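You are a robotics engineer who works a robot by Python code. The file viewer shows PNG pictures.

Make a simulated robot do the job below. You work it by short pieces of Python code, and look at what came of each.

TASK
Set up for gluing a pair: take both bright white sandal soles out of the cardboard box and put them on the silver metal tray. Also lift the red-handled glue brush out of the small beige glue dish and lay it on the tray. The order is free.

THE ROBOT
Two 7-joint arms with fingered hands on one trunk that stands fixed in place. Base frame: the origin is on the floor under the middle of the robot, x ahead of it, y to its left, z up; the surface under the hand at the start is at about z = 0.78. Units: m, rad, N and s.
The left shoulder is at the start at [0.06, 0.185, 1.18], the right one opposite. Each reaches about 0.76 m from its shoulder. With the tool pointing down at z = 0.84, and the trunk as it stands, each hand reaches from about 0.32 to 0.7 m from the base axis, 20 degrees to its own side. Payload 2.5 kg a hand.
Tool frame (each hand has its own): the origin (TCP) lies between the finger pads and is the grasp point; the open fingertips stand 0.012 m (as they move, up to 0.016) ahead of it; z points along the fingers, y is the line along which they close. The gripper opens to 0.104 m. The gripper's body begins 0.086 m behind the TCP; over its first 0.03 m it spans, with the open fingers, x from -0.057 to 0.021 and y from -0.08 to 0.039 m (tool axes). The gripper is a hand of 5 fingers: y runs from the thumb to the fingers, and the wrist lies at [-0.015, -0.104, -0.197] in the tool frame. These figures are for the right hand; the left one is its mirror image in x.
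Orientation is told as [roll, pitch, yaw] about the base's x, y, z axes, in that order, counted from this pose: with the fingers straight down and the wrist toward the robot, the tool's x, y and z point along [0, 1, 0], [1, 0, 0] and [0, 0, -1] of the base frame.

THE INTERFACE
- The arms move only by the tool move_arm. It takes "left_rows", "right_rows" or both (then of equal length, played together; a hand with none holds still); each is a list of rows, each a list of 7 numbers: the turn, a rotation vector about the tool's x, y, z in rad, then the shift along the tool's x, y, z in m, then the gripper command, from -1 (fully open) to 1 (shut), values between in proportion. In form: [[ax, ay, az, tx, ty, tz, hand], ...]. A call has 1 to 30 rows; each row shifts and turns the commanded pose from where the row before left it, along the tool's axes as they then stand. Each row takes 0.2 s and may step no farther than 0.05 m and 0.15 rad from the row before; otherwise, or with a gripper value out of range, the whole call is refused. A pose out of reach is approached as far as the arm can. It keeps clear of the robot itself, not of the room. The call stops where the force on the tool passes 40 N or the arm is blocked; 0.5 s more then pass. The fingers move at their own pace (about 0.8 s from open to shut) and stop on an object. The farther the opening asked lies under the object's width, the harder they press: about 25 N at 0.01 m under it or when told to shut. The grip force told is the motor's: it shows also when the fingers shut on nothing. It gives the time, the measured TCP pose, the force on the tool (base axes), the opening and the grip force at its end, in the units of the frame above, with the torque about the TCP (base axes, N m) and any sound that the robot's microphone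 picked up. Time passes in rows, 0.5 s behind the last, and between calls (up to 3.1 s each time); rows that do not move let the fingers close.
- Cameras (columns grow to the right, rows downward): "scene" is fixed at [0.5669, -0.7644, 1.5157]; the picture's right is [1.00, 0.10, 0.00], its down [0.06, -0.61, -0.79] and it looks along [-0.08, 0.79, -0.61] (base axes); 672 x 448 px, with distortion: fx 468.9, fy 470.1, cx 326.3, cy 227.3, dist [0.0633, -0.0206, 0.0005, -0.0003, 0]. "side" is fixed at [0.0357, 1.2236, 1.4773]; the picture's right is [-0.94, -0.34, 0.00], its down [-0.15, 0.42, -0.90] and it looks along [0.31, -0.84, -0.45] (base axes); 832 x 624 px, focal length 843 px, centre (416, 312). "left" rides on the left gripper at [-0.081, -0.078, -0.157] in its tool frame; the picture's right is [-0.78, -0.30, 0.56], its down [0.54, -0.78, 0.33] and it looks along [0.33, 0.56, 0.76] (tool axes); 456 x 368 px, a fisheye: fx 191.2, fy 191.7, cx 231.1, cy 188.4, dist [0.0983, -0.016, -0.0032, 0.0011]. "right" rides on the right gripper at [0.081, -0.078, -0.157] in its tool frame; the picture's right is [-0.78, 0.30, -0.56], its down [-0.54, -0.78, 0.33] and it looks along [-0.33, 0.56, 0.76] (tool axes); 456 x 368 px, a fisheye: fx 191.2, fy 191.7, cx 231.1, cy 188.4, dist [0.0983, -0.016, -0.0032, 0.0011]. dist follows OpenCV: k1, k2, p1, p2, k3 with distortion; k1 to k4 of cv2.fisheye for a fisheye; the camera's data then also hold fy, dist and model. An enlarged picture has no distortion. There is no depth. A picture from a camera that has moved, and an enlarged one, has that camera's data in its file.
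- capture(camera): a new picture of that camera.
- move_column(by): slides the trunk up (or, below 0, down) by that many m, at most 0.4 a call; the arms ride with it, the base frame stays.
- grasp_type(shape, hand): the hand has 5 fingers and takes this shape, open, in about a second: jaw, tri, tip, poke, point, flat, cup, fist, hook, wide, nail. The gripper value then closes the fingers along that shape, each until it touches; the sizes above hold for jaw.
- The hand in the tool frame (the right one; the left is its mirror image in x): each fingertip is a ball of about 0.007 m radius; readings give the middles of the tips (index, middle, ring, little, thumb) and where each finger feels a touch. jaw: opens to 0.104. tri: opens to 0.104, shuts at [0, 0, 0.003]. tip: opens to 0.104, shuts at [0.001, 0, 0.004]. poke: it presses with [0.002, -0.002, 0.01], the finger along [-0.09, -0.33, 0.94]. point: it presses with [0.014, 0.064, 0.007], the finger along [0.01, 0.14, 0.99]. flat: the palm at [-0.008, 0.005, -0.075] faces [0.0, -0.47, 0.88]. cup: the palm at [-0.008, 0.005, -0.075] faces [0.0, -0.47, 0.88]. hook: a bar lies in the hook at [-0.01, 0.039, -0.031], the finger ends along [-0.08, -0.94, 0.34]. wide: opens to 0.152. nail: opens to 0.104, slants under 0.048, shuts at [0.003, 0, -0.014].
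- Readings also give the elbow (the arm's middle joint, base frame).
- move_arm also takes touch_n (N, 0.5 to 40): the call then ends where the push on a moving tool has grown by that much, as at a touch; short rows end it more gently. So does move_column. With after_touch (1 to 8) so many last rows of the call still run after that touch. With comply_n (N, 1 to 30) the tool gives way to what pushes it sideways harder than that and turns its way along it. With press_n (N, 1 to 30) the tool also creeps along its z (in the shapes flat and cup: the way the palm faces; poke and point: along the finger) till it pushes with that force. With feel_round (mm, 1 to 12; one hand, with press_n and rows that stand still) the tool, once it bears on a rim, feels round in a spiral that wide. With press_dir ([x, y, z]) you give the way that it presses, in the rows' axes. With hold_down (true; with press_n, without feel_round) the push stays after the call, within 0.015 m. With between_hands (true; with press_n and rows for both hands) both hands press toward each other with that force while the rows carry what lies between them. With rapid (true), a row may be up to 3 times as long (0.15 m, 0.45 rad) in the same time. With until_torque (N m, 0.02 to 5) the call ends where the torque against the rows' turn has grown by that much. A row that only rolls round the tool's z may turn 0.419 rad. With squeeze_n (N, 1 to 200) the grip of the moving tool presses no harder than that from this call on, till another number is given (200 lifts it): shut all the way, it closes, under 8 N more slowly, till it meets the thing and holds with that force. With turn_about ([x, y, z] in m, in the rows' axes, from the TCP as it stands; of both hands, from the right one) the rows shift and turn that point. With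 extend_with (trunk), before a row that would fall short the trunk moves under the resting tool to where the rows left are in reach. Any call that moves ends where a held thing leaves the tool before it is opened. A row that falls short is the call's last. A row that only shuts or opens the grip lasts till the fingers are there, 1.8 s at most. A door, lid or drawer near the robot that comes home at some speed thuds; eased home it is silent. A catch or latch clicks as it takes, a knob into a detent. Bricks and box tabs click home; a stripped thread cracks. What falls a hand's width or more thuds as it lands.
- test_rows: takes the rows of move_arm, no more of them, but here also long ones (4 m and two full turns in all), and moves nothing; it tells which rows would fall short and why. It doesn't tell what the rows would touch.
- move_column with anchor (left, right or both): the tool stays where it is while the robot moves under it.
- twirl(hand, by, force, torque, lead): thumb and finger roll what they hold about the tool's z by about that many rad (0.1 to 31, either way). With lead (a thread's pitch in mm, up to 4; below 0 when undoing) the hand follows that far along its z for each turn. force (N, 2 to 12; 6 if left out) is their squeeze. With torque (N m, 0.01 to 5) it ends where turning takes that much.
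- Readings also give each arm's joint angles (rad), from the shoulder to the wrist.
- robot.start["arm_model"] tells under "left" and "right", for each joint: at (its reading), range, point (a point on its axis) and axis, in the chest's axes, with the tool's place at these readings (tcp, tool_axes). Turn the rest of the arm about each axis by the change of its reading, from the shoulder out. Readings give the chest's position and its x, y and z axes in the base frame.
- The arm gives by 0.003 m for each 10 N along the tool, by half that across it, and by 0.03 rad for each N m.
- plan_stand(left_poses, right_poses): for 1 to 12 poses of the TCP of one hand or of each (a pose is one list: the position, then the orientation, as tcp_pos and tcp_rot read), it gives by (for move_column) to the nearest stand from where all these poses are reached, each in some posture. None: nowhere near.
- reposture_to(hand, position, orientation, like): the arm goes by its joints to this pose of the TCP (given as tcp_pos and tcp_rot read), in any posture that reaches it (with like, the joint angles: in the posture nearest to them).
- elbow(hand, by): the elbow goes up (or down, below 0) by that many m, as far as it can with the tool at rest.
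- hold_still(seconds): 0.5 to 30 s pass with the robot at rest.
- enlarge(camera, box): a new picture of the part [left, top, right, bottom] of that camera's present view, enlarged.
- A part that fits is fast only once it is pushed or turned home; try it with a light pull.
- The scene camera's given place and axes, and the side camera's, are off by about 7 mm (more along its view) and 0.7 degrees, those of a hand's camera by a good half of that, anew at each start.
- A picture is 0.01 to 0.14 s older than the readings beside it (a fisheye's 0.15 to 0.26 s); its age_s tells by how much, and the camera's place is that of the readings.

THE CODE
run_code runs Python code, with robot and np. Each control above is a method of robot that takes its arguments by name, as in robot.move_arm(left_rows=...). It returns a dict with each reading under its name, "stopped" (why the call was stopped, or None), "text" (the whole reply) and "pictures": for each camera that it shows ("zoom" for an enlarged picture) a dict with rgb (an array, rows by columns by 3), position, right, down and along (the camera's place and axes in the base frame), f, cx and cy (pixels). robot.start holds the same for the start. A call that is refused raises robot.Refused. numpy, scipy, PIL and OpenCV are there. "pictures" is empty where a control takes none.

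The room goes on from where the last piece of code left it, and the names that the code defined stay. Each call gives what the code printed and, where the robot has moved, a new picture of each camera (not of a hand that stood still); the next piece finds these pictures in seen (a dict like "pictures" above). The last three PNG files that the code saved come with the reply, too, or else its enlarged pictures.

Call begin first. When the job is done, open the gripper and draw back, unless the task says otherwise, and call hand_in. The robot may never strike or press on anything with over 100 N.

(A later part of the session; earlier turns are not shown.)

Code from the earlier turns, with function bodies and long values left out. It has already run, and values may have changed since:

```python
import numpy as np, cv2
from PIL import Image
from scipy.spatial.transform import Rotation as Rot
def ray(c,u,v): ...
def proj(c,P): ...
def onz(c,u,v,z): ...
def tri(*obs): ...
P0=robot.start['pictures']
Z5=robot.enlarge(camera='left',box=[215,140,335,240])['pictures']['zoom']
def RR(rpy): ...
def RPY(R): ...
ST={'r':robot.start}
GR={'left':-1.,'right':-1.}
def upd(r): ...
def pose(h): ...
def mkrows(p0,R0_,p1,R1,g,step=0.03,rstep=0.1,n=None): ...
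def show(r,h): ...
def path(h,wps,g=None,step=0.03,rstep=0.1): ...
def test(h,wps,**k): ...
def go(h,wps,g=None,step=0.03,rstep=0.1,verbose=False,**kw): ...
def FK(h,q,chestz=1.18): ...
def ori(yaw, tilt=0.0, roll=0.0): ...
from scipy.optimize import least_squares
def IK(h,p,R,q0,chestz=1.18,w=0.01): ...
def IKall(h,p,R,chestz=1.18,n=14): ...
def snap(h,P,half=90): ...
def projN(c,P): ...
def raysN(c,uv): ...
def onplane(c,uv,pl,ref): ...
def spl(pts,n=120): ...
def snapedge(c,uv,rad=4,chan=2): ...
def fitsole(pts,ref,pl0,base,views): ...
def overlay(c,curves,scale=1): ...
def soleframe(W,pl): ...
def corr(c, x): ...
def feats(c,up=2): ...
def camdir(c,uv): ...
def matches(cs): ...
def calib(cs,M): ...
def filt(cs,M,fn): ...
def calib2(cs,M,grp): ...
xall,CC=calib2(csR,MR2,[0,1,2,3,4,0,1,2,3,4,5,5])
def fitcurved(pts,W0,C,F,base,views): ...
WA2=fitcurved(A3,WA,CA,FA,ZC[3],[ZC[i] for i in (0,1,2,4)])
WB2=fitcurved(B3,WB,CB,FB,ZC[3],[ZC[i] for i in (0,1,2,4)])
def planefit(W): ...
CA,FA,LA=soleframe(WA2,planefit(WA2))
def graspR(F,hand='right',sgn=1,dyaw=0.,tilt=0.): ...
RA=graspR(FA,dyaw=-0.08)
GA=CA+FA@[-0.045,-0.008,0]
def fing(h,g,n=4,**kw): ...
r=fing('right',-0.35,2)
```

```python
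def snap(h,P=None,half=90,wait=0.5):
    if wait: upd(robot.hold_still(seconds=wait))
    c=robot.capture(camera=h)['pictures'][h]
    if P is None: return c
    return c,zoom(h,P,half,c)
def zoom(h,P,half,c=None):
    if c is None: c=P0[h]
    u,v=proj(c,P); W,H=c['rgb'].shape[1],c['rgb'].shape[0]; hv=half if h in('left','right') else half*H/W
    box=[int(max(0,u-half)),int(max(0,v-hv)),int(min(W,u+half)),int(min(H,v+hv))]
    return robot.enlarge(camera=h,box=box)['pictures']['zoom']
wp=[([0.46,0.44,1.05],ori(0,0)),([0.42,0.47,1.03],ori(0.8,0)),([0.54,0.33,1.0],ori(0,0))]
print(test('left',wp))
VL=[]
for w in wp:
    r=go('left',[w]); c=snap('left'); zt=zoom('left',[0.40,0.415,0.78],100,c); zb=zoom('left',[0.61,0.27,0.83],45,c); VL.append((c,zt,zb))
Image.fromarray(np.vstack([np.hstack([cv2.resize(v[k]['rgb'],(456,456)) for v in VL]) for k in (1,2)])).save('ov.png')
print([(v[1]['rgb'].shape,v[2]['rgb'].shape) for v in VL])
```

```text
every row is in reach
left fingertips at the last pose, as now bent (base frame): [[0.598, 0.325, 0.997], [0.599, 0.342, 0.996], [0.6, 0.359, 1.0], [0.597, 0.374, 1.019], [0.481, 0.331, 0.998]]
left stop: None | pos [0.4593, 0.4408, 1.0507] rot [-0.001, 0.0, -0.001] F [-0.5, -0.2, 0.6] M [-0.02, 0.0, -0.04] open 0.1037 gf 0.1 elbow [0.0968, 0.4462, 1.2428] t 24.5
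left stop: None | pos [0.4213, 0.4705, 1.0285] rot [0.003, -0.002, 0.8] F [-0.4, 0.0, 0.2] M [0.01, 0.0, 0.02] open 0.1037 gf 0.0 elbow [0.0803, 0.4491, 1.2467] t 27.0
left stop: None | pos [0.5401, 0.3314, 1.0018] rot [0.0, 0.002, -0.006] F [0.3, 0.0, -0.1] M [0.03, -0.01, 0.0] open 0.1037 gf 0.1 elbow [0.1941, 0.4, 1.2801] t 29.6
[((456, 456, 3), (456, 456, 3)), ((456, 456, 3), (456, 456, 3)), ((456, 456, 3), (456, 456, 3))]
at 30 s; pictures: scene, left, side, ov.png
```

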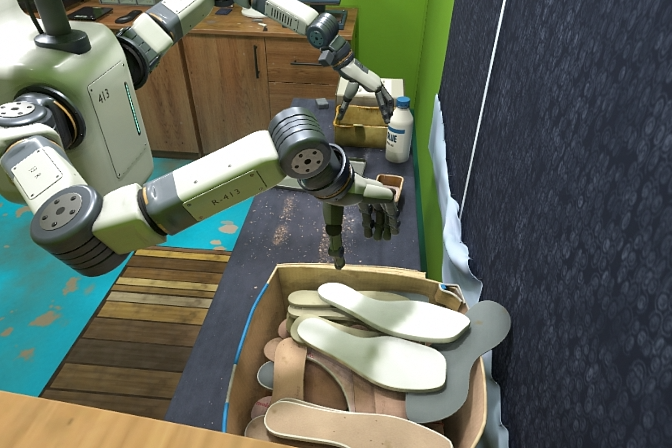

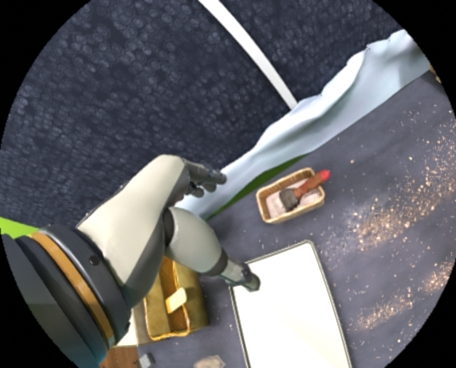

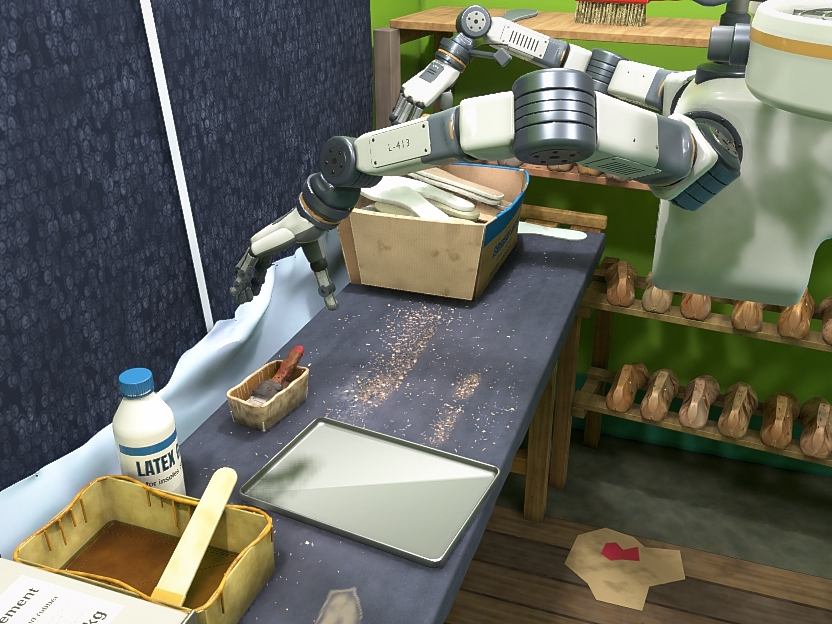

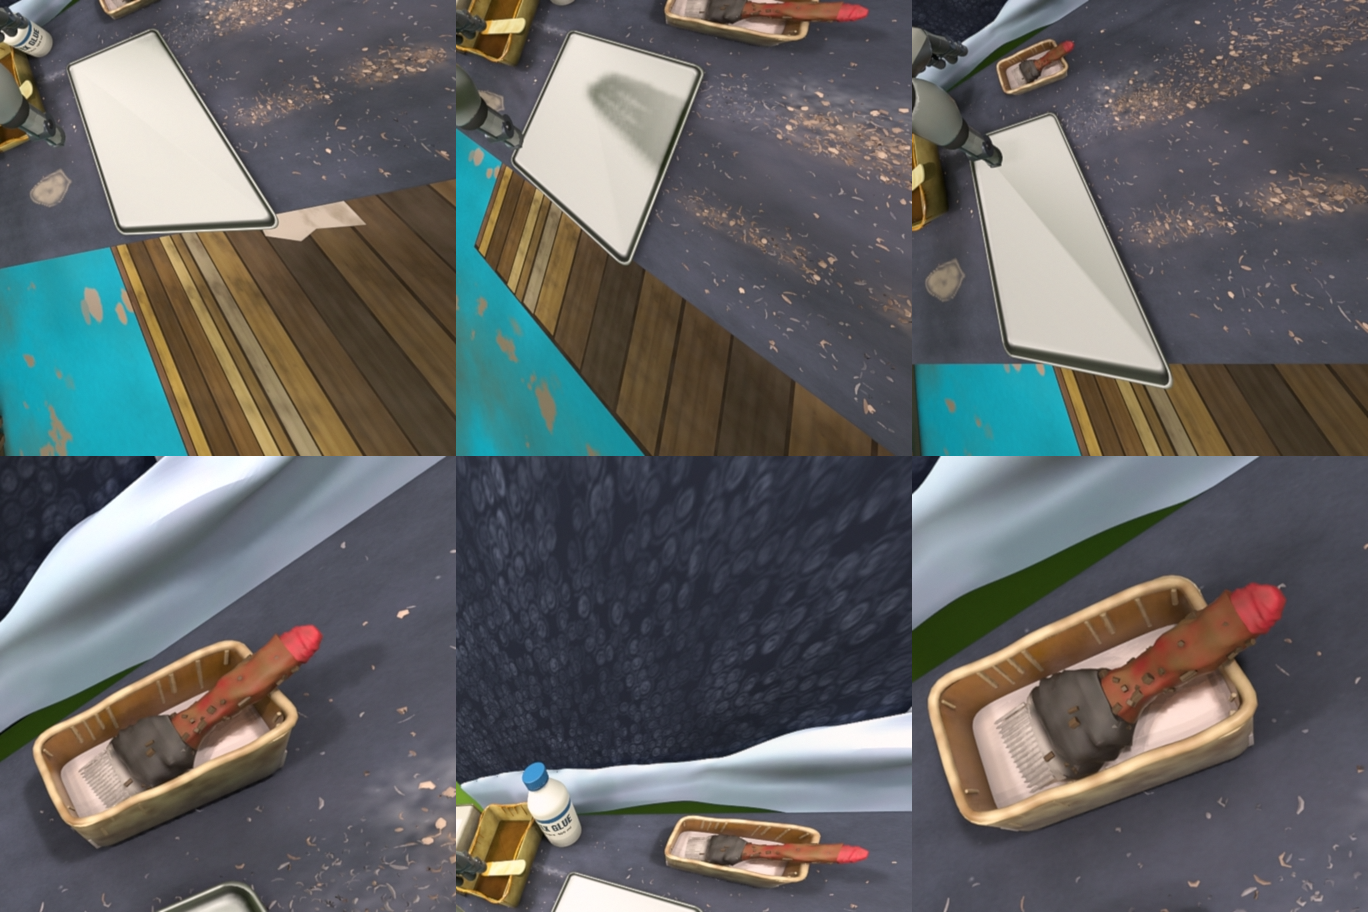

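```python
csL=[v[0] for v in VL]+[v[1] for v in VL]+[v[2] for v in VL]+[P0['left'],Z5]
ML=filt(csL,matches(csL),lambda p:p[0]<0.69 and p[2]<0.9)
xl,CL=calib2(csL,ML,[0,1,2]*3+[3,3])
def tablez(cs,M):
    Z=[]
    for i,j,a,b in M:
        A=a@np.array([cs[i]['right'],cs[i]['down'],cs[i]['along']]);B=b@np.array([cs[j]['right'],cs[j]['down'],cs[j]['along']])
        t=cs[j]['position']-cs[i]['position']; zz=[]
        for k in range(len(A)):
            s=np.linalg.lstsq(np.c_[A[k],-B[k]],t,rcond=None)[0]; p=cs[i]['position']+s[0]*A[k]
            if 0.75<p[2]<0.8: zz.append(p[2])
        if len(zz)>8: print(i,j,len(zz),np.median(zz).round(4),np.std(zz).round(4))
tablez(CL,ML); tablez(csL,ML)
T=CL[3:6]; Bz=CL[6:9]
cor=[[(156,29),(702-456,68),(1054-912,113)],[(277,226),(628-456,266),(1172-912,388)],[(119,233),(511-456,160),(1006-912,353)],[(67,68),(569-456,29),None]]
for cc in cor: print(tri(*[(T[i],*cc[i]) for i in range(3) if cc[i]]))
print('tip',tri((Bz[0],320,634-456),(Bz[1],867-456,855-456),(Bz[2],1284-912,597-456)))
print('red/brown',tri((Bz[0],287,645-456),(Bz[1],838-456,853-456),(Bz[2],1238-912,607-456)))
print('neck',tri((Bz[0],178,732-456),(Bz[1],745-456,850-456),(Bz[2],1106-912,698-456)))
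print('bristle end',tri((Bz[0],85,785-456),(Bz[2],1005-912,755-456)))
```

```text
0 1 87 med 0.0016 mad 0.0014
0 2 66 med -0.0005 mad 0.0006
0 4 14 med -0.0003 mad 0.0012
0 5 13 med -0.0006 mad 0.0013
0 7 18 med 0.0003 mad 0.0014
0 9 51 med 0.0003 mad 0.0012
1 2 50 med 0.0073 mad 0.0009
1 3 32 med 0.0006 mad 0.0016
1 5 41 med 0.0070 mad 0.0005
1 6 24 med 0.0028 mad 0.0010
1 9 21 med 0.0036 mad 0.0021
1 10 32 med 0.0046 mad 0.0006
2 9 24 med -0.0045 mad 0.0007
2 10 39 med -0.0044 mad 0.0005
3 4 38 med -0.0002 mad 0.0013
3 5 207 med -0.0003 mad 0.0002
3 7 37 med -0.0012 mad 0.0009
3 10 34 med -0.0012 mad 0.0004
4 6 19 med 0.0016 mad 0.0012
4 10 50 med 0.0047 mad 0.0007
5 6 15 med 0.0007 mad 0.0005
5 10 75 med -0.0042 mad 0.0004
6 7 28 med 0.0028 mad 0.0009
6 8 57 med 0.0005 mad 0.0003
6 10 57 med 0.0003 mad 0.0004
7 10 31 med 0.0041 mad 0.0023
8 10 34 med -0.0044 mad 0.0003
0.41155997453471727 [ 0.0005  0.006  -0.0002  0.002  -0.0005 -0.0012]
[[ 0.0002 -0.0007  0.0002 -0.0001  0.0002 -0.0002]
 [ 0.0005  0.001  -0.0005 -0.0001 -0.0004 -0.0002]
 [-0.0013  0.0006  0.0003 -0.0002  0.0004  0.0002]
 [ 0.0008  0.0013 -0.0001  0.0006 -0.0003  0.0001]]
0 1 51 0.7804 0.0074
0 2 59 0.7783 0.0037
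0 4 10 0.7819 0.0073
0 9 27 0.7777 0.0068
1 2 44 0.7773 0.0046
1 3 16 0.7764 0.0073
1 5 29 0.7777 0.0045
1 9 10 0.7802 0.0038
1 10 26 0.7762 0.005
2 3 9 0.7778 0.0025
2 9 17 0.779 0.0052
2 10 29 0.7745 0.0042
3 4 21 0.7777 0.0081
3 5 190 0.7777 0.002
3 7 23 0.7782 0.0073
3 10 32 0.7771 0.002
4 10 46 0.7773 0.0054
5 6 11 0.777 0.0014
5 10 56 0.7767 0.0027
6 8 32 0.7772 0.0069
6 10 27 0.777 0.0015
7 10 22 0.7793 0.0094
0 2 59 0.7755 0.004
0 9 21 0.783 0.0027
1 2 45 0.7665 0.0063
1 5 32 0.7676 0.0092
1 10 22 0.7857 0.0016
2 3 9 0.776 0.0035
2 9 17 0.7813 0.004
2 10 32 0.7788 0.0072
3 5 190 0.775 0.0025
3 10 31 0.7839 0.0053
4 10 39 0.7858 0.0018
5 6 11 0.7741 0.0013
5 10 57 0.7797 0.0029
6 8 32 0.7746 0.0072
6 10 27 0.7846 0.0019
(array([0.5273, 0.2942, 0.7859]), array([0.0014, 0.0018, 0.0007]))
(array([0.2485, 0.3294, 0.7979]), array([0.0026, 0.003 , 0.0006]))
(array([0.2682, 0.5222, 0.7901]), array([0.0011, 0.0022, 0.0012]))
(array([0.5793, 0.517 , 0.7062]), array([0.0021, 0.0021]))
tip (array([0.5988, 0.2039, 0.8436]), array([0.0007, 0.0015, 0.0008]))
red/brown (array([0.6028, 0.2175, 0.8431]), array([0.0008, 0.0016, 0.001 ]))
neck (array([0.6072, 0.2753, 0.8241]), array([0.0011, 0.0009, 0.0007]))
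bristle end (array([0.6197, 0.3287, 0.8044]), array([0.0019, 0.0019]))
at 30 s; pictures: none, as the robot has not moved
```

```python
def projA(c,P):
    P=np.asarray(P,float)-c['position']; x,y,z=P@c['right'],P@c['down'],P@c['along']
    fy=c.get('fy',c['f']); m=c.get('model')
    if m=='fisheye':
        r=np.hypot(x,y)+1e-12; th=np.arctan2(r,z); k=c['dist']; rd=th*(1+k[0]*th**2+k[1]*th**4+k[2]*th**6+k[3]*th**8); a,b=rd*x/r,rd*y/r
    else:
        a,b=x/z,y/z
        if m=='radial':
            k=c['dist']; r2=a*a+b*b; s=1+k[0]*r2+k[1]*r2*r2; a,b=a*s+2*k[2]*a*b+k[3]*(r2+2*a*a), b*s+k[2]*(r2+2*b*b)+2*k[3]*a*b
    return c['cx']+c['f']*a,c['cy']+fy*b
def rect(c,O,F,xr,yr,res=0.0005,grid=0.02,curves=()):
    # picture: columns = +x of frame F, rows = -y
    xs=np.arange(xr[0],xr[1],res); ys=np.arange(yr[1],yr[0],-res); X,Y=np.meshgrid(xs,ys)
    P=np.array(O)+X[...,None]*F[:,0]+Y[...,None]*F[:,1]; u,v=projA(c,P)
    im=cv2.remap(c['rgb'],u.astype(np.float32),v.astype(np.float32),cv2.INTER_CUBIC); g=im.copy()
    if grid:
        for x in np.arange(np.ceil(xr[0]/grid)*grid,xr[1],grid):
            k=int(round((x-xr[0])/res)); cv2.line(g,(k,0),(k,len(ys)),(0,255,255),1); cv2.putText(im,'%d'%round(x*100),(k+1,10),0,0.35,(255,255,0)); cv2.putText(g,'%d'%round(x*100),(k+1,10),0,0.35,(255,255,0))
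        for y in np.arange(np.ceil(yr[0]/grid)*grid,yr[1],grid):
            k=int(round((yr[1]-y)/res)); cv2.line(g,(0,k),(len(xs),k),(0,255,255),1); cv2.putText(im,'%d'%round(y*100),(1,k-1),0,0.35,(255,255,0)); cv2.putText(g,'%d'%round(y*100),(1,k-1),0,0.35,(255,255,0))
    im=cv2.addWeighted(im,0.7,g,0.3,0)
    for W,col in curves:
        L=(np.array(W)-O)@F
        for l in L: cv2.circle(im,(int(round((l[0]-xr[0])/res)),int(round((yr[1]-l[1])/res))),1,col,-1)
    return im
def Rz(a): return Rot.from_rotvec([0,0,a]).as_matrix()
TO=np.array([0.398,0.408,0.791]); TF=Rz(-0.125)
ims=[rect(c,TO,TF,(-0.17,0.17),(-0.12,0.12)) for c in T+[CL[9]]]
Image.fromarray(np.vstack([np.hstack(ims[:2]),np.hstack(ims[2:])])).save('ov.png')
zs=zoom('side',[0.40,0.415,0.78],150)
```

```text
at 30 s; pictures: ov.png
```

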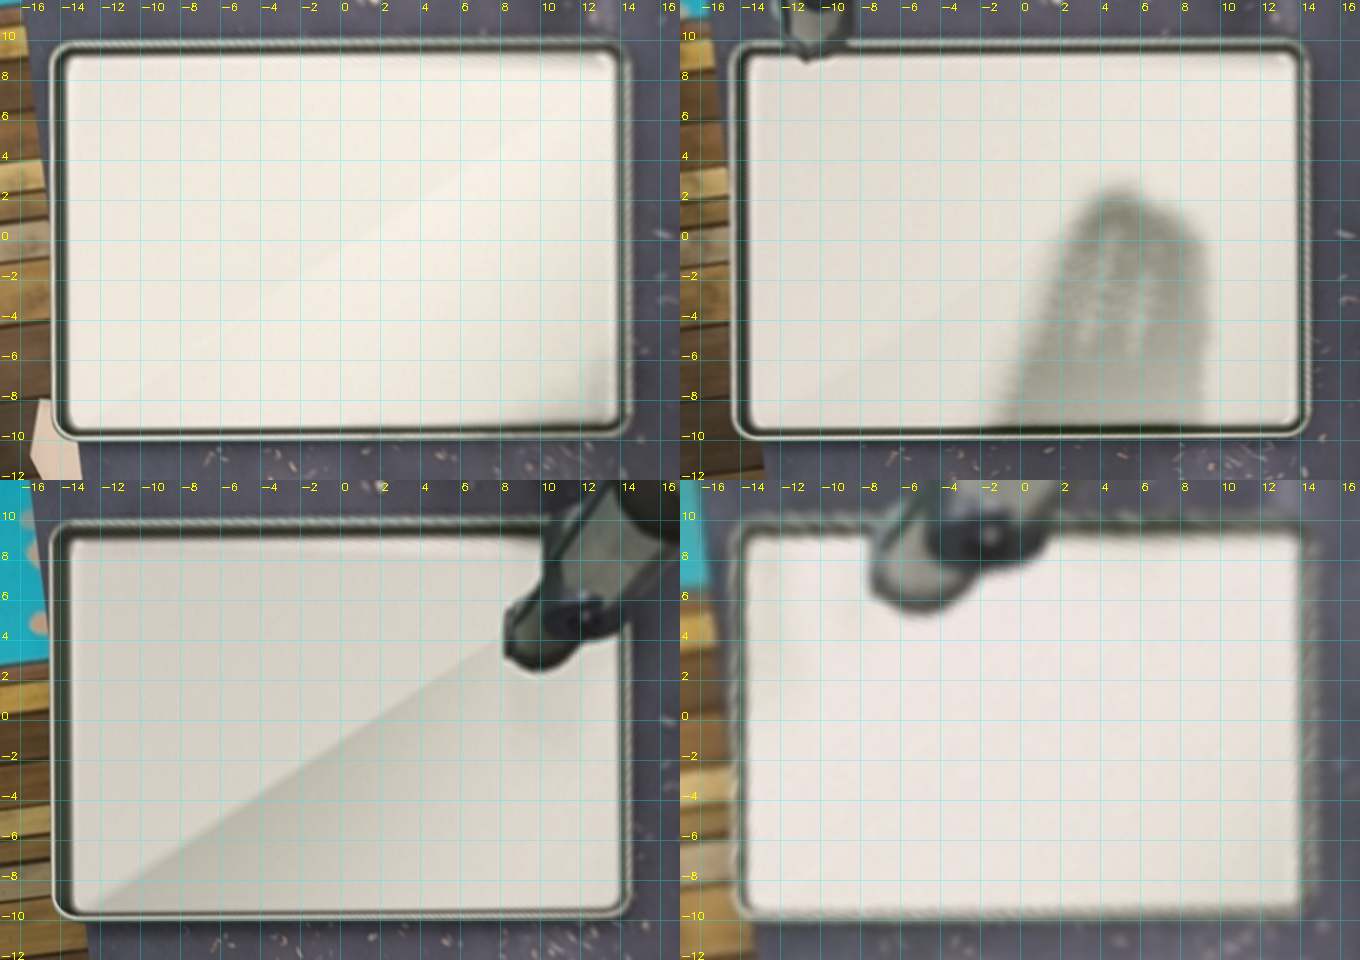

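```python
TF=Rz(-0.12)
print(test('left',[([0.38,0.33,1.24],ori(0,0))]))
r=go('left',[([0.38,0.33,1.24],ori(0,0))])
nA=FA[:,2]
r=go('right',[(GA+nA*0.07,RA),(GA+nA*0.035,RA)],step=0.02)
c,z=snap('right',GA,50)
xRm=xall[:6]
def tips(h):
    p,R=pose(h); return p+np.array(ST['r'][h+'_fingertips'])@R.T
zc=corr(z,xRm)
zs=zoom('scene',GA,60); zd=zoom('side',GA+[0,0,0.01],70)
im=overlay(zc,[(WA2,(255,0,0)),(tips('right'),(0,255,0)),(tips('right')-nA*0.035,(0,0,255))],2)
Image.fromarray(im).save('ov.png'); Image.fromarray(overlay(zs,[(tips('right'),(0,255,0))])).save('ov2.png'); Image.fromarray(overlay(zd,[(tips('right'),(0,255,0))])).save('ov3.png')
```

```text
every row is in reach
left fingertips at the last pose, as now bent (base frame): [[0.437, 0.323, 1.237], [0.438, 0.34, 1.236], [0.439, 0.357, 1.24], [0.436, 0.372, 1.258], [0.32, 0.328, 1.237]]
left stop: None | pos [0.3789, 0.3286, 1.24] rot [-0.003, -0.005, -0.003] F [0.2, -0.1, -1.6] M [0.03, 0.03, -0.01] open 0.1037 gf 0.1 elbow [0.074, 0.4332, 1.293] t 32.6
right stop: None | pos [0.564, -0.2349, 0.9737] rot [-0.195, 0.05, 1.06] F [0.2, -0.2, 0.0] M [0.0, -0.01, -0.02] open 0.0704 gf 0.2 elbow [0.2475, -0.3725, 1.1394] t 34.1
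at 35 s; pictures: scene, right, left, side, ov.png, ov2.png, ov3.png
```

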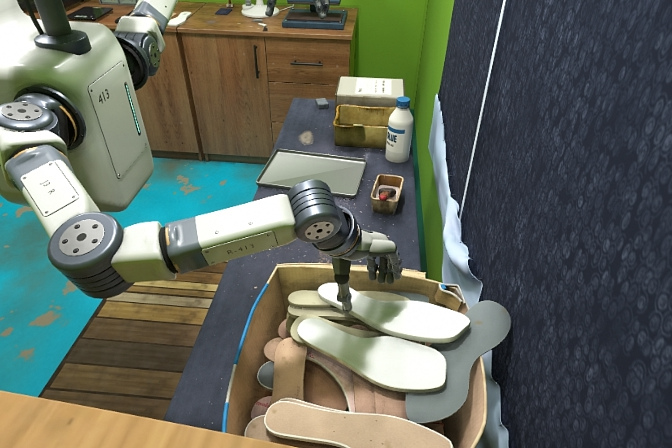

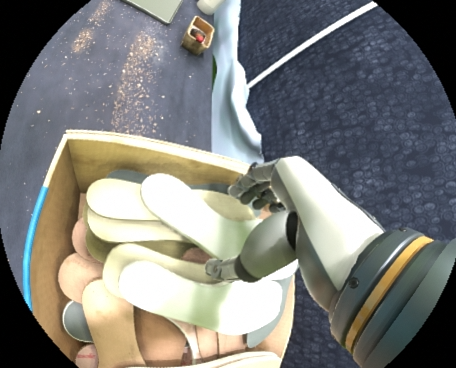

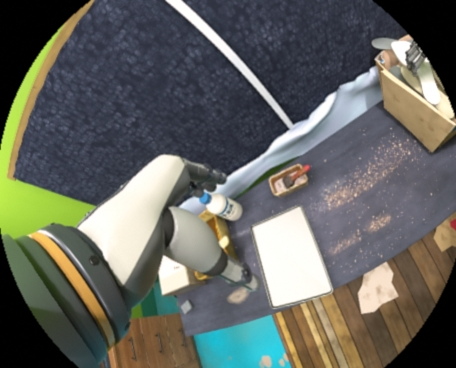

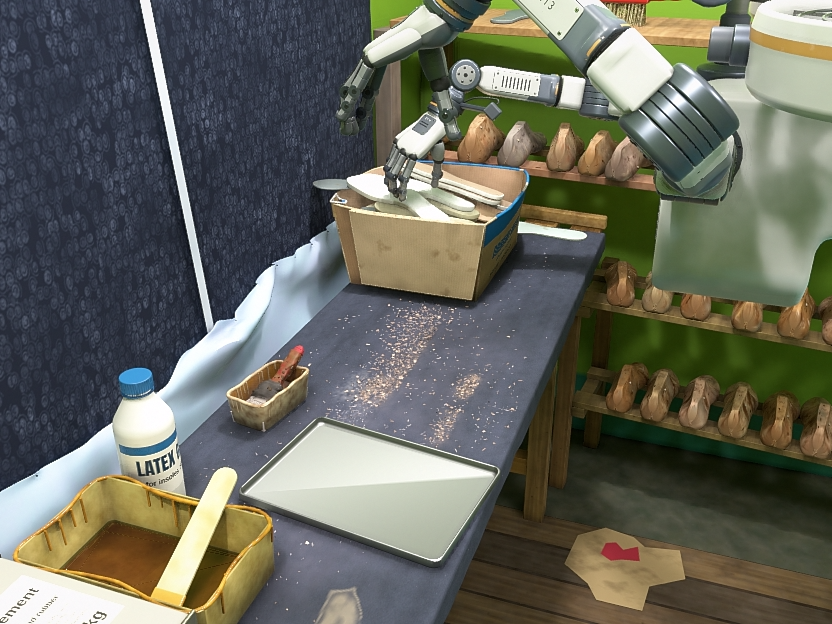

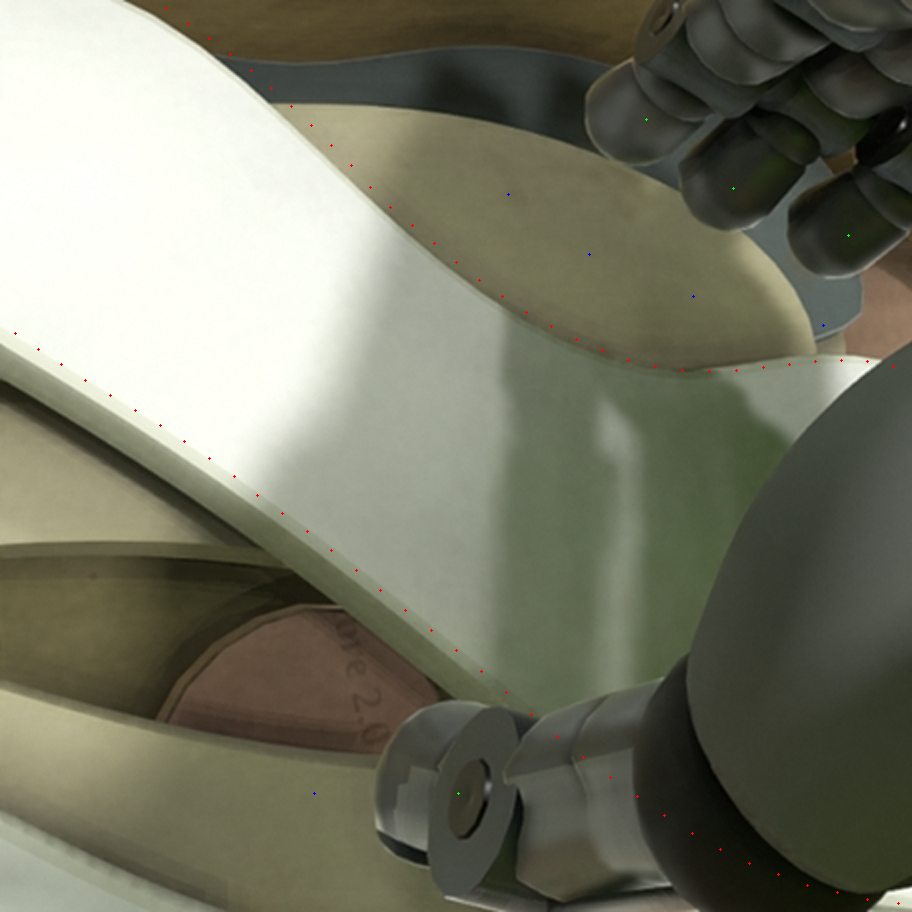

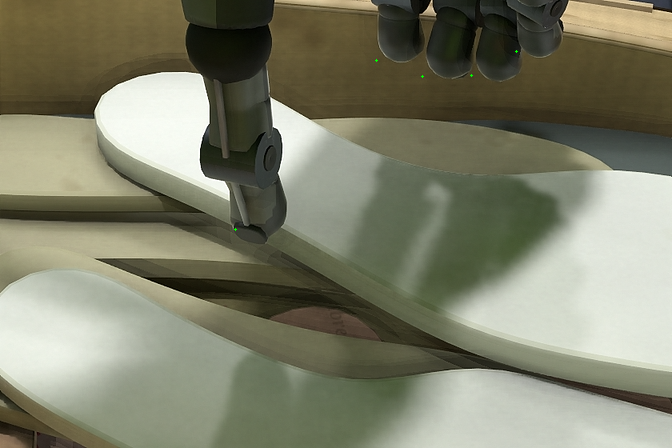

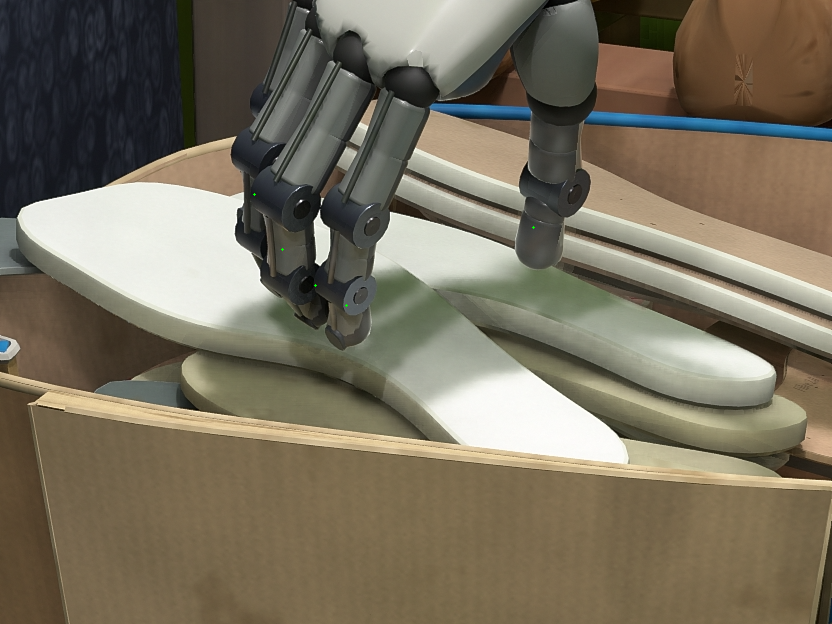

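```python
G=GA+RA[:,1]*0.002
r=go('right',[(G+nA*0.016,RA)],step=0.01,touch_n=2.5)
r=go('right',[(G-nA*0.004,RA)],step=0.003,touch_n=2.0,verbose=True)
print('depth below top',(GA-pose('right')[0])@nA)
c,z=snap('right',GA,50)
zs=zoom('scene',GA,60); zd=zoom('side',GA+[0,0,0.01],70)
```

```text
right stop: None | pos [0.572, -0.2339, 0.9557] rot [-0.195, 0.05, 1.06] F [0.7, -0.2, -0.7] M [-0.03, -0.02, -0.04] open 0.0704 gf 0.0 elbow [0.2529, -0.3677, 1.1296] t 35.8
right stop: stopped in row 7 (right hand): the force on the tool changed by as much as was asked; the commanded pose now lies on the row's line, as far along as the tool got | pos [0.573, -0.2381, 0.9427] rot [-0.196, 0.051, 1.051] F [0.2, 0.5, 0.5] M [0.04, -0.04, -0.01] open 0.0702 gf 0.1 elbow [0.2509, -0.3678, 1.1246] t 37.7
clock: 37.7
left_tcp_pos: [0.379, 0.3285, 1.2396]
left_tcp_rot: [-0.003, -0.003, -0.003]
left_force: [0.5, 0.2, -0.1]
left_moment: [-0.02, -0.01, 0.0]
left_opening: 0.1037
left_gripper_force: 0.1
left_shape: jaw
left_fingertips: [[-0.0055, 0.0579, 0.0033], [0.0115, 0.0591, 0.0037], [0.0283, 0.0599, 0.0009], [0.0433, 0.0575, -0.0191], [-0.0002, -0.0582, 0.0023]]
left_joint angles: [0.005, 1.941, 0.691, 1.768, 1.862, -1.527, 0.419]
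left_elbow: [0.074, 0.4332, 1.293]
right_tcp_pos: [0.573, -0.2381, 0.9427]
right_tcp_rot: [-0.196, 0.051, 1.051]
right_force: [0.2, 0.5, 0.5]
right_moment: [0.04, -0.04, -0.01]
right_opening: 0.0702
right_gripper_force: 0.1
right_shape: jaw
right_fingertips: [[0.0058, 0.042, 0.0039], [-0.0103, 0.0414, 0.0044], [-0.0266, 0.0422, -0.0008], [-0.0421, 0.0426, -0.0136], [-0.0002, -0.0428, 0.0027]]
right_touch: [-, [-0.0154, 0.0419, 0.0119], -, -, -]
right_joint angles: [1.241, 0.806, -1.133, 1.171, 1.588, -1.11, -0.876]
right_elbow: [0.2509, -0.3678, 1.1246]
right joints allow a turn about the tool's z of: [2.967, -0.524]
trunk travel left (down, up): [-0.579, 0.361]
chest position: [-0.0013, 0.0008, 1.1834]
chest axes: [[1.0, 0.0, 0.0002], [0.0, 1.0, -0.0001], [-0.0002, 0.0001, 1.0]]
stopped in row 7 (right hand): the force on the tool changed by as much as was asked; the commanded pose now lies on the row's line, as far along as the tool got
depth below top -0.0021341256211468364
at 38 s; pictures: scene, right, side, 096_zoom.png, 097_zoom.png, 098_zoom.png
```

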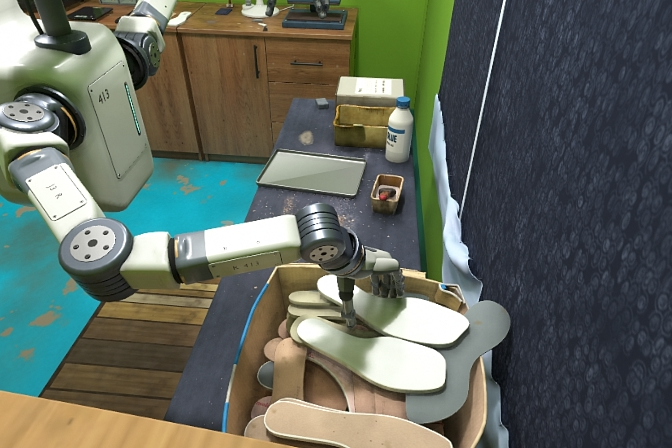

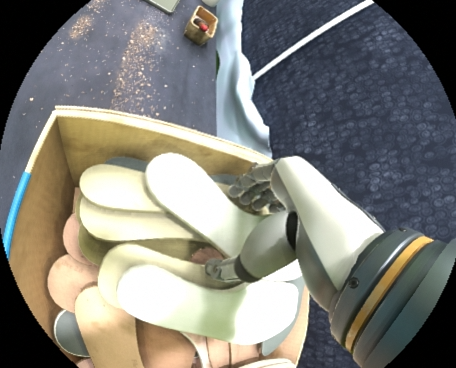

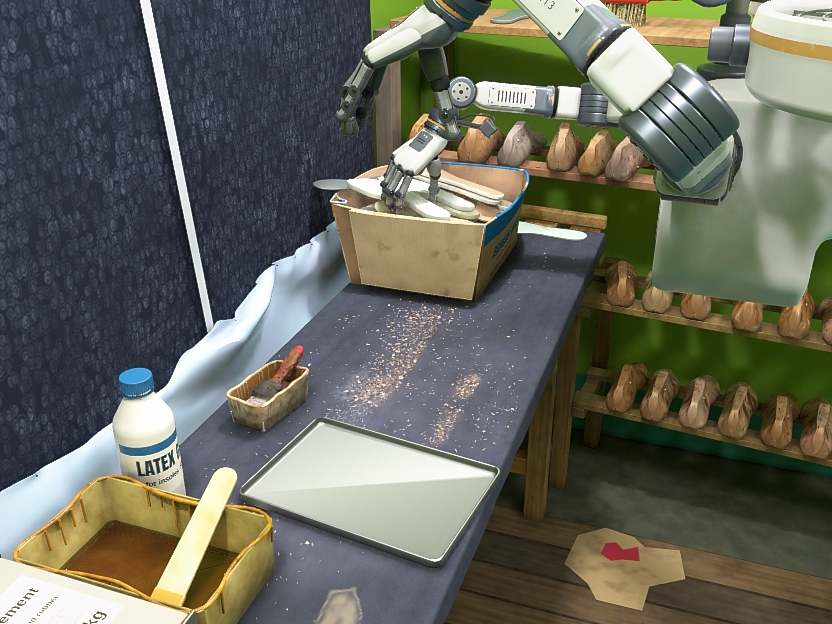

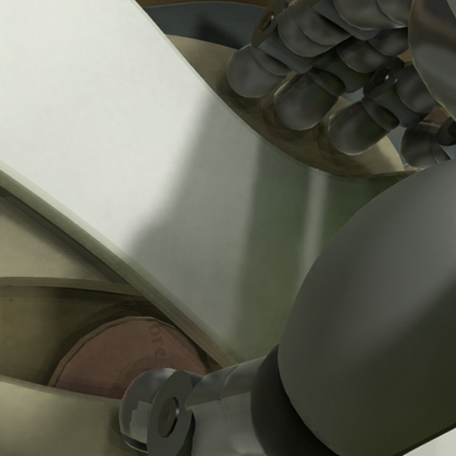

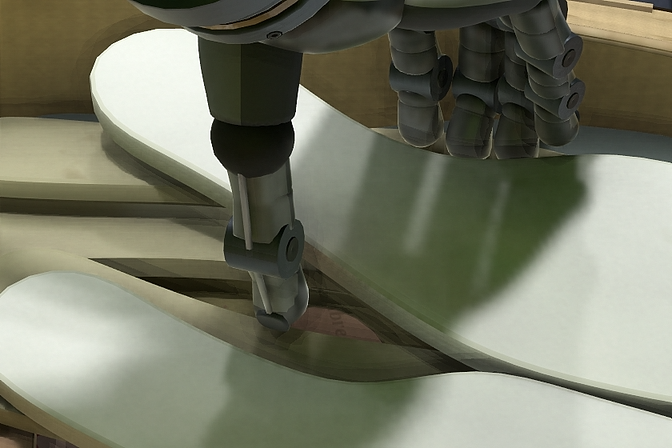

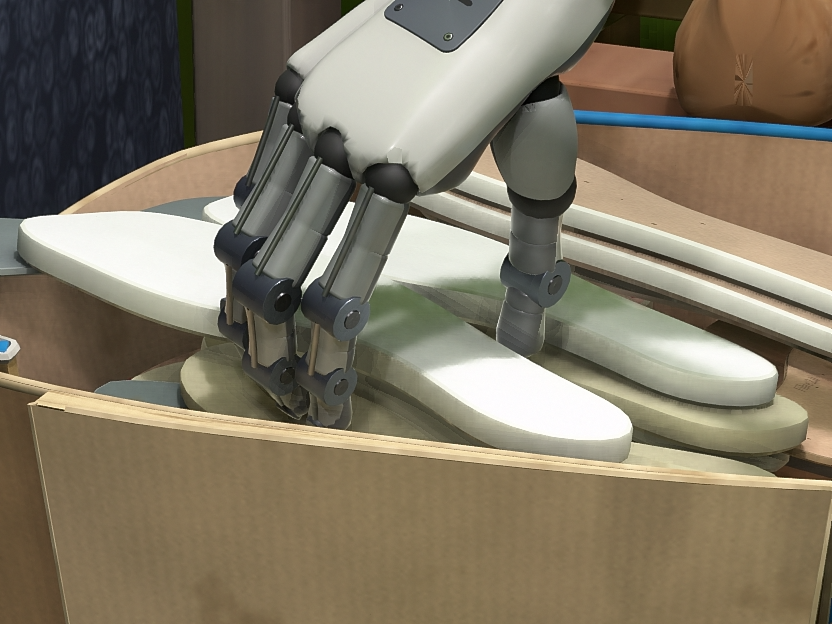

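```python
p,R=pose('right')
r=go('right',[(p+nA*0.004,None)],step=0.002)
c,z=snap('right',GA,75); print(ST['r']['text'].split('right_touch')[-1][:80] if 'right_touch' in ST['r']['text'] else 'no touch')
zs=zoom('scene',GA+[0.03,0,0],90); zd=zoom('side',GA+[0.02,0,0.01],80)
XS={'scene':np.array([-3/470,-4.5/470,0,0,0,0]),'side':np.array([3.5/843,-0.5/843,0,0,0,0]),'right':xRm,'left':xl[:6]}
zc=corr(z,XS['right']); zs=corr(zs,XS['scene']); zd=corr(zd,XS['side'])
for n,cc,s in (('ov.png',zc,2),('ov2.png',zs,1),('ov3.png',zd,1)):
    Image.fromarray(overlay(cc,[(WA2,(255,0,0)),(tips('right'),(0,255,0))],s)).save(n)
```

```text
right stop: None | pos [0.5732, -0.237, 0.9451] rot [-0.195, 0.053, 1.051] F [-1.2, -0.7, 0.4] M [0.01, -0.01, -0.01] open 0.0706 gf 0.0 elbow [0.2513, -0.3673, 1.1266] t 38.9
: [-, [-0.0073, 0.0422, 0.0131], -, -, -]
right_joint angles: [1.248, 0.806, -1.
at 39 s; pictures: scene, right, side, ov.png, ov2.png, ov3.png
```

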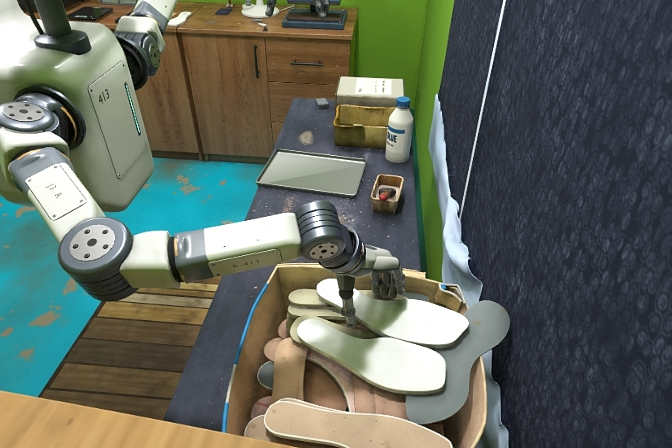

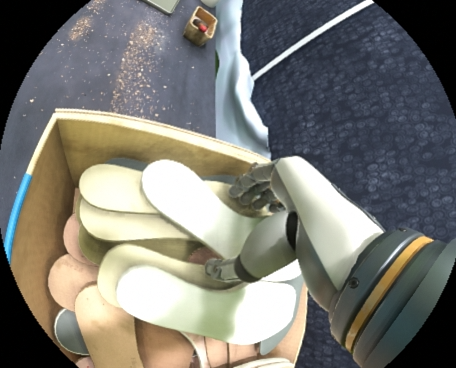

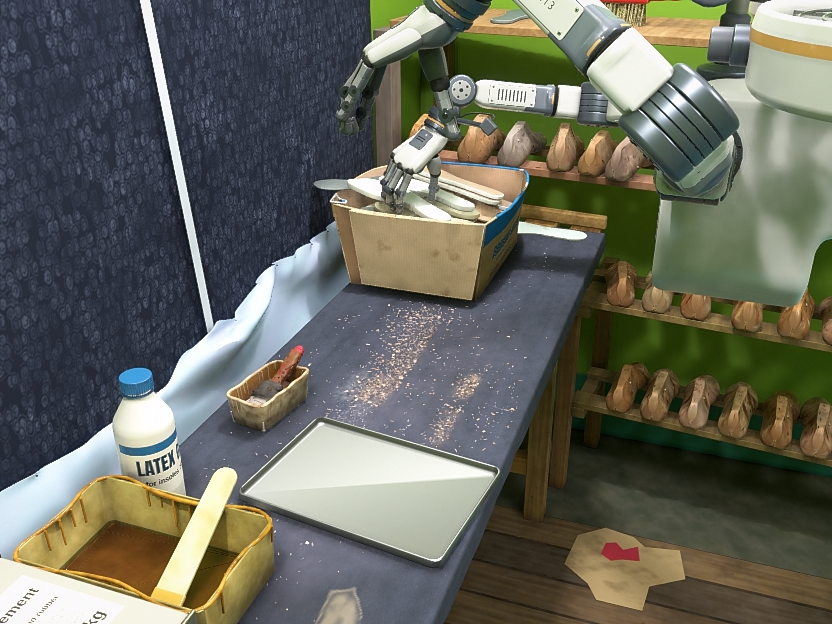

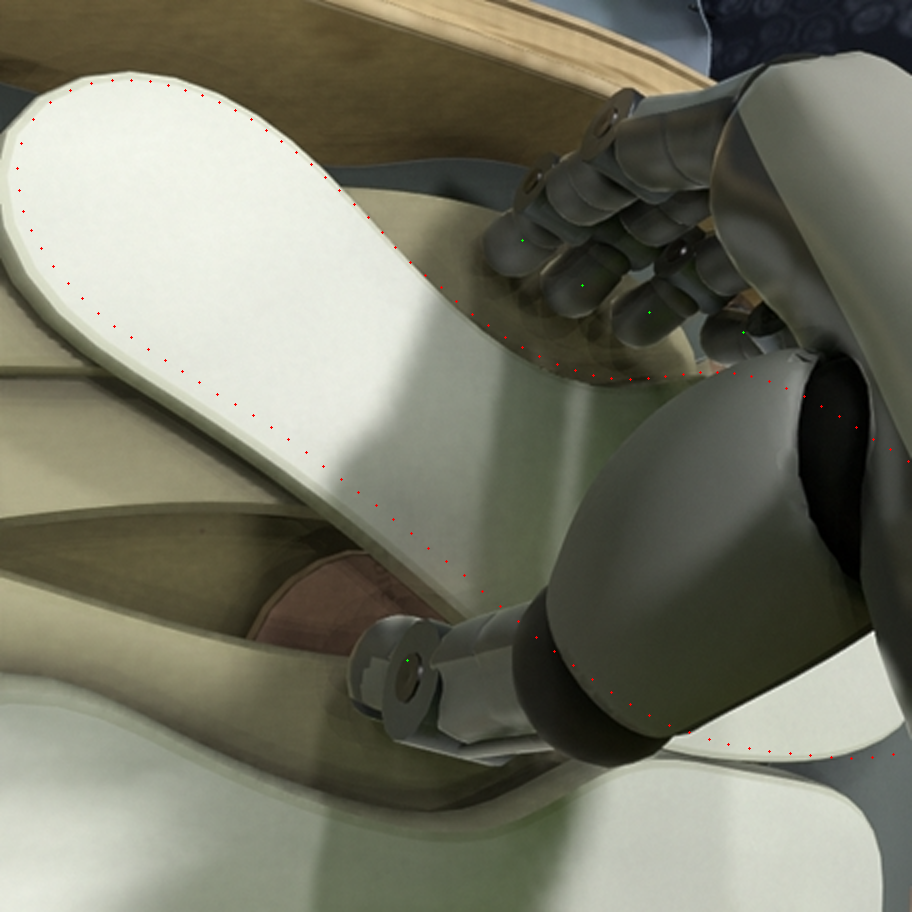

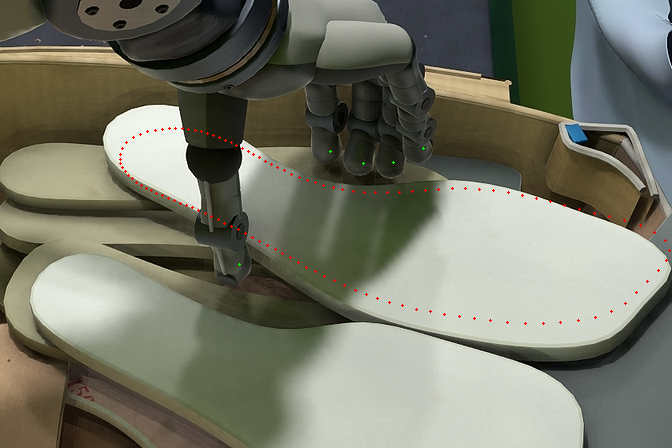

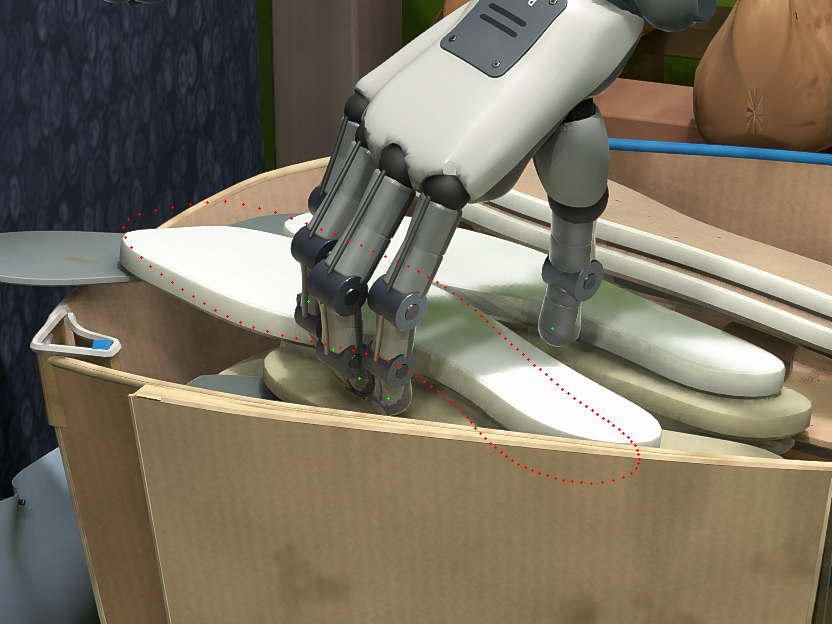

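```python
def segdist(P,Q):
    A=Q;B=np.roll(Q,-1,0);d=B-A
    t=np.clip(np.einsum('ijk,jk->ij',P[:,None]-A[None],d)/np.maximum((d*d).sum(1),1e-9),0,1)
    v=P[:,None]-(A[None]+t[...,None]*d[None]); D=np.linalg.norm(v,axis=2); k=D.argmin(1); i=np.arange(len(P))
    sg=np.sign(d[k,0]*v[i,k,1]-d[k,1]*v[i,k,0]); return D[i,k]*sg
def fitrigid(L,C,F,obs,free=True):
    def model(x):
        Fn=F@Rot.from_rotvec(x[:3]).as_matrix(); Cn=C+x[3:6]
        return Cn,Fn,Cn+(L[:,:1]*(1+x[6]))*Fn[:,0]+(L[:,1:]*(1+x[7]))*Fn[:,1]
    def f(x):
        W=model(x)[2]; out=[]
        for k,(c,pts,sd) in enumerate(obs):
            s=np.linalg.norm(C-c['position'])/c['f']
            out.append(segdist(np.array(pts,float),np.c_[projA(c,W)]+x[8+2*k:10+2*k]/s)*s/0.0007)
            out.append(x[8+2*k:10+2*k]/sd)
        return np.r_[np.concatenate(out),x[6:8]/0.02]
    s=least_squares(f,np.zeros(8+2*len(obs)),loss='soft_l1',x_scale=0.01); print(s.x,np.sqrt(np.mean(s.fun**2)))
    return model(s.x)
ph=np.array([(130,72),(50,90),(5,140),(5,225),(40,290),(110,350),(200,410),(300,475),(400,550),(470,610),(250,105),(330,175),(400,250),(470,320),(540,368),(610,386),(700,376),(800,757),(880,738)])/2
ps=[(104,140),(115,115),(150,105),(125,180),(190,215),(260,255),(330,295),(400,325),(480,343),(560,348),(612,335),(660,280),(670,255),(630,225),(560,197),(490,182),(400,185),(330,180),(270,155)]
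pd=[(122,236),(160,228),(230,227),(280,236),(150,262),(200,290),(260,311),(440,350),(480,385),(520,415),(570,438),(660,437),(640,410),(600,387),(550,355),(500,318),(440,285)]
CA2,FA2,WA3=fitrigid(LA,CA,FA,[(zc,ph,0.001),(zs,ps,0.0015),(zd,pd,0.0015)])
print(CA2,FA2); print('tips in sole frame',(tips('right')-CA2)@FA2)
print('RPY',RPY(graspR(FA2,dyaw=-0.08)))
Image.fromarray(np.hstack([cv2.resize(overlay(cc,[(WA3,(255,0,0))]),None,fx=448/cc['rgb'].shape[0],fy=448/cc['rgb'].shape[0]) for cc in (zc,zs,zd)])).save('ov.png')
```

```text
[ 0.1536  0.0855  0.0237  0.001  -0.002  -0.0031  0.0225  0.0275 -0.0001
  0.0005 -0.0033 -0.0026  0.0033 -0.0043] 1.4934008699909551
[ 0.6162 -0.2521  0.9453] [[ 0.9159  0.3801 -0.129 ]
 [-0.3872  0.9214 -0.0341]
 [ 0.1059  0.0811  0.9911]]
tips in sole frame [[-0.0459  0.0389 -0.0056]
 [-0.0289  0.0367 -0.0041]
 [-0.0142  0.0366  0.0022]
 [ 0.0001  0.0375  0.0163]
 [-0.0497 -0.0448  0.0086]]
RPY [-0.0996 -0.0895  1.0996]
at 39 s; pictures: ov.png
```

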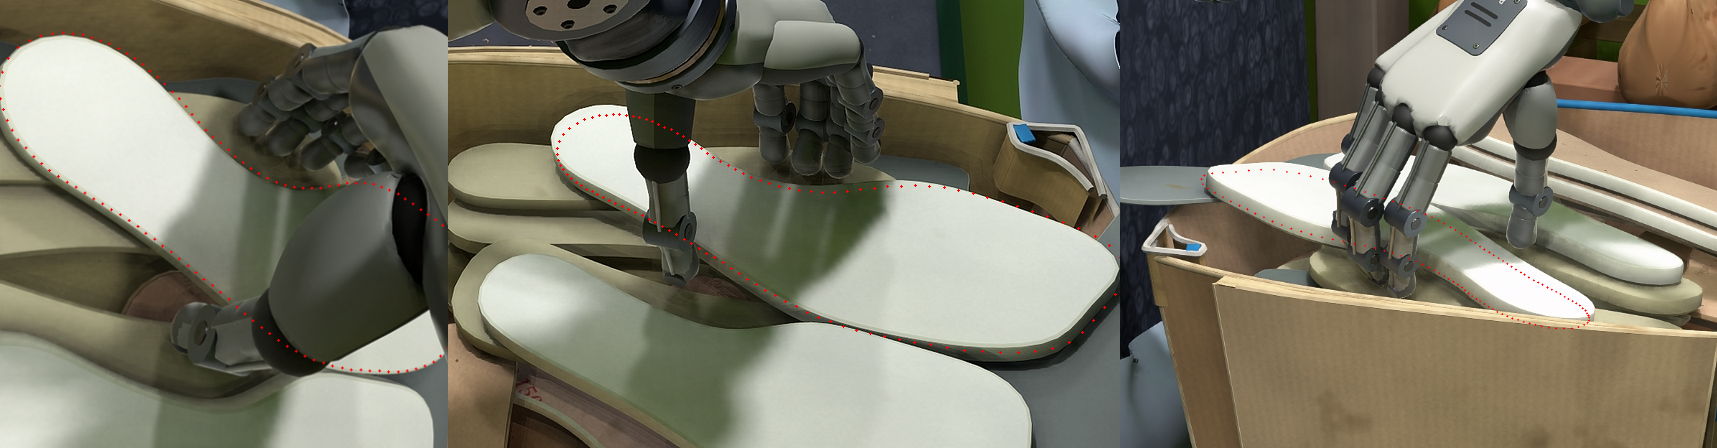

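```python
RA=graspR(FA2,dyaw=-0.08,tilt=-0.03); nA=FA2[:,2]
G=CA2+FA2@[-0.049,-0.005,0.0]
print(test('right',[(G+nA*0.004,RA),(G,RA),(G+[-0.01,0,0.08],RA)]))
r=fing('right',-0.22,2)
r=go('right',[(G+nA*0.005,RA)],step=0.002,rstep=0.025,touch_n=2.5)
print((tips('right')-CA2)@FA2,r.get('right_touch'))
if not r['stopped']:
    r=go('right',[(G-nA*0.001,RA)],step=0.0015,touch_n=1.8)
    print((tips('right')-CA2)@FA2,r.get('right_touch'))
c,z=snap('right',GA,75)
zs=zoom('scene',GA+[0.0,0,0],60); zd=zoom('side',GA+[0.0,0,0.01],70)
```

```text
every row is in reach
right fingertips at the last pose, as now bent (base frame): [[0.573, -0.198, 1.02], [0.588, -0.206, 1.022], [0.601, -0.213, 1.028], [0.613, -0.22, 1.043], [0.54, -0.276, 1.015]]
right stop: None | pos [0.5687, -0.2365, 0.9467] rot [-0.136, -0.086, 1.094] F [0.6, -0.6, 0.2] M [-0.02, 0.0, 0.0] open 0.0639 gf 0.1 elbow [0.2445, -0.3691, 1.1178] t 42.4
[[-0.052   0.0355  0.0033]
 [-0.0357  0.0335  0.0036]
 [-0.0188  0.0346  0.0087]
 [-0.0036  0.0347  0.0209]
 [-0.0529 -0.0432  0.0037]] None
right stop: None | pos [0.5692, -0.2385, 0.9395] rot [-0.128, -0.084, 1.102] F [-0.1, 1.9, 2.0] M [0.03, -0.08, 0.0] open 0.0632 gf 0.0 elbow [0.2473, -0.3678, 1.1181] t 44.1
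[[-0.0519  0.0332 -0.0039]
 [-0.0351  0.0321 -0.0042]
 [-0.0186  0.0326  0.0013]
 [-0.0033  0.0329  0.0134]
 [-0.0519 -0.0452 -0.0035]] [None, [-0.0151, 0.0383, 0.0118], [-0.0291, 0.0337, -0.0003], None, [-0.0059, -0.0462, 0.0035]]
at 45 s; pictures: scene, right, side, 113_zoom.png, 114_zoom.png, 115_zoom.png
```

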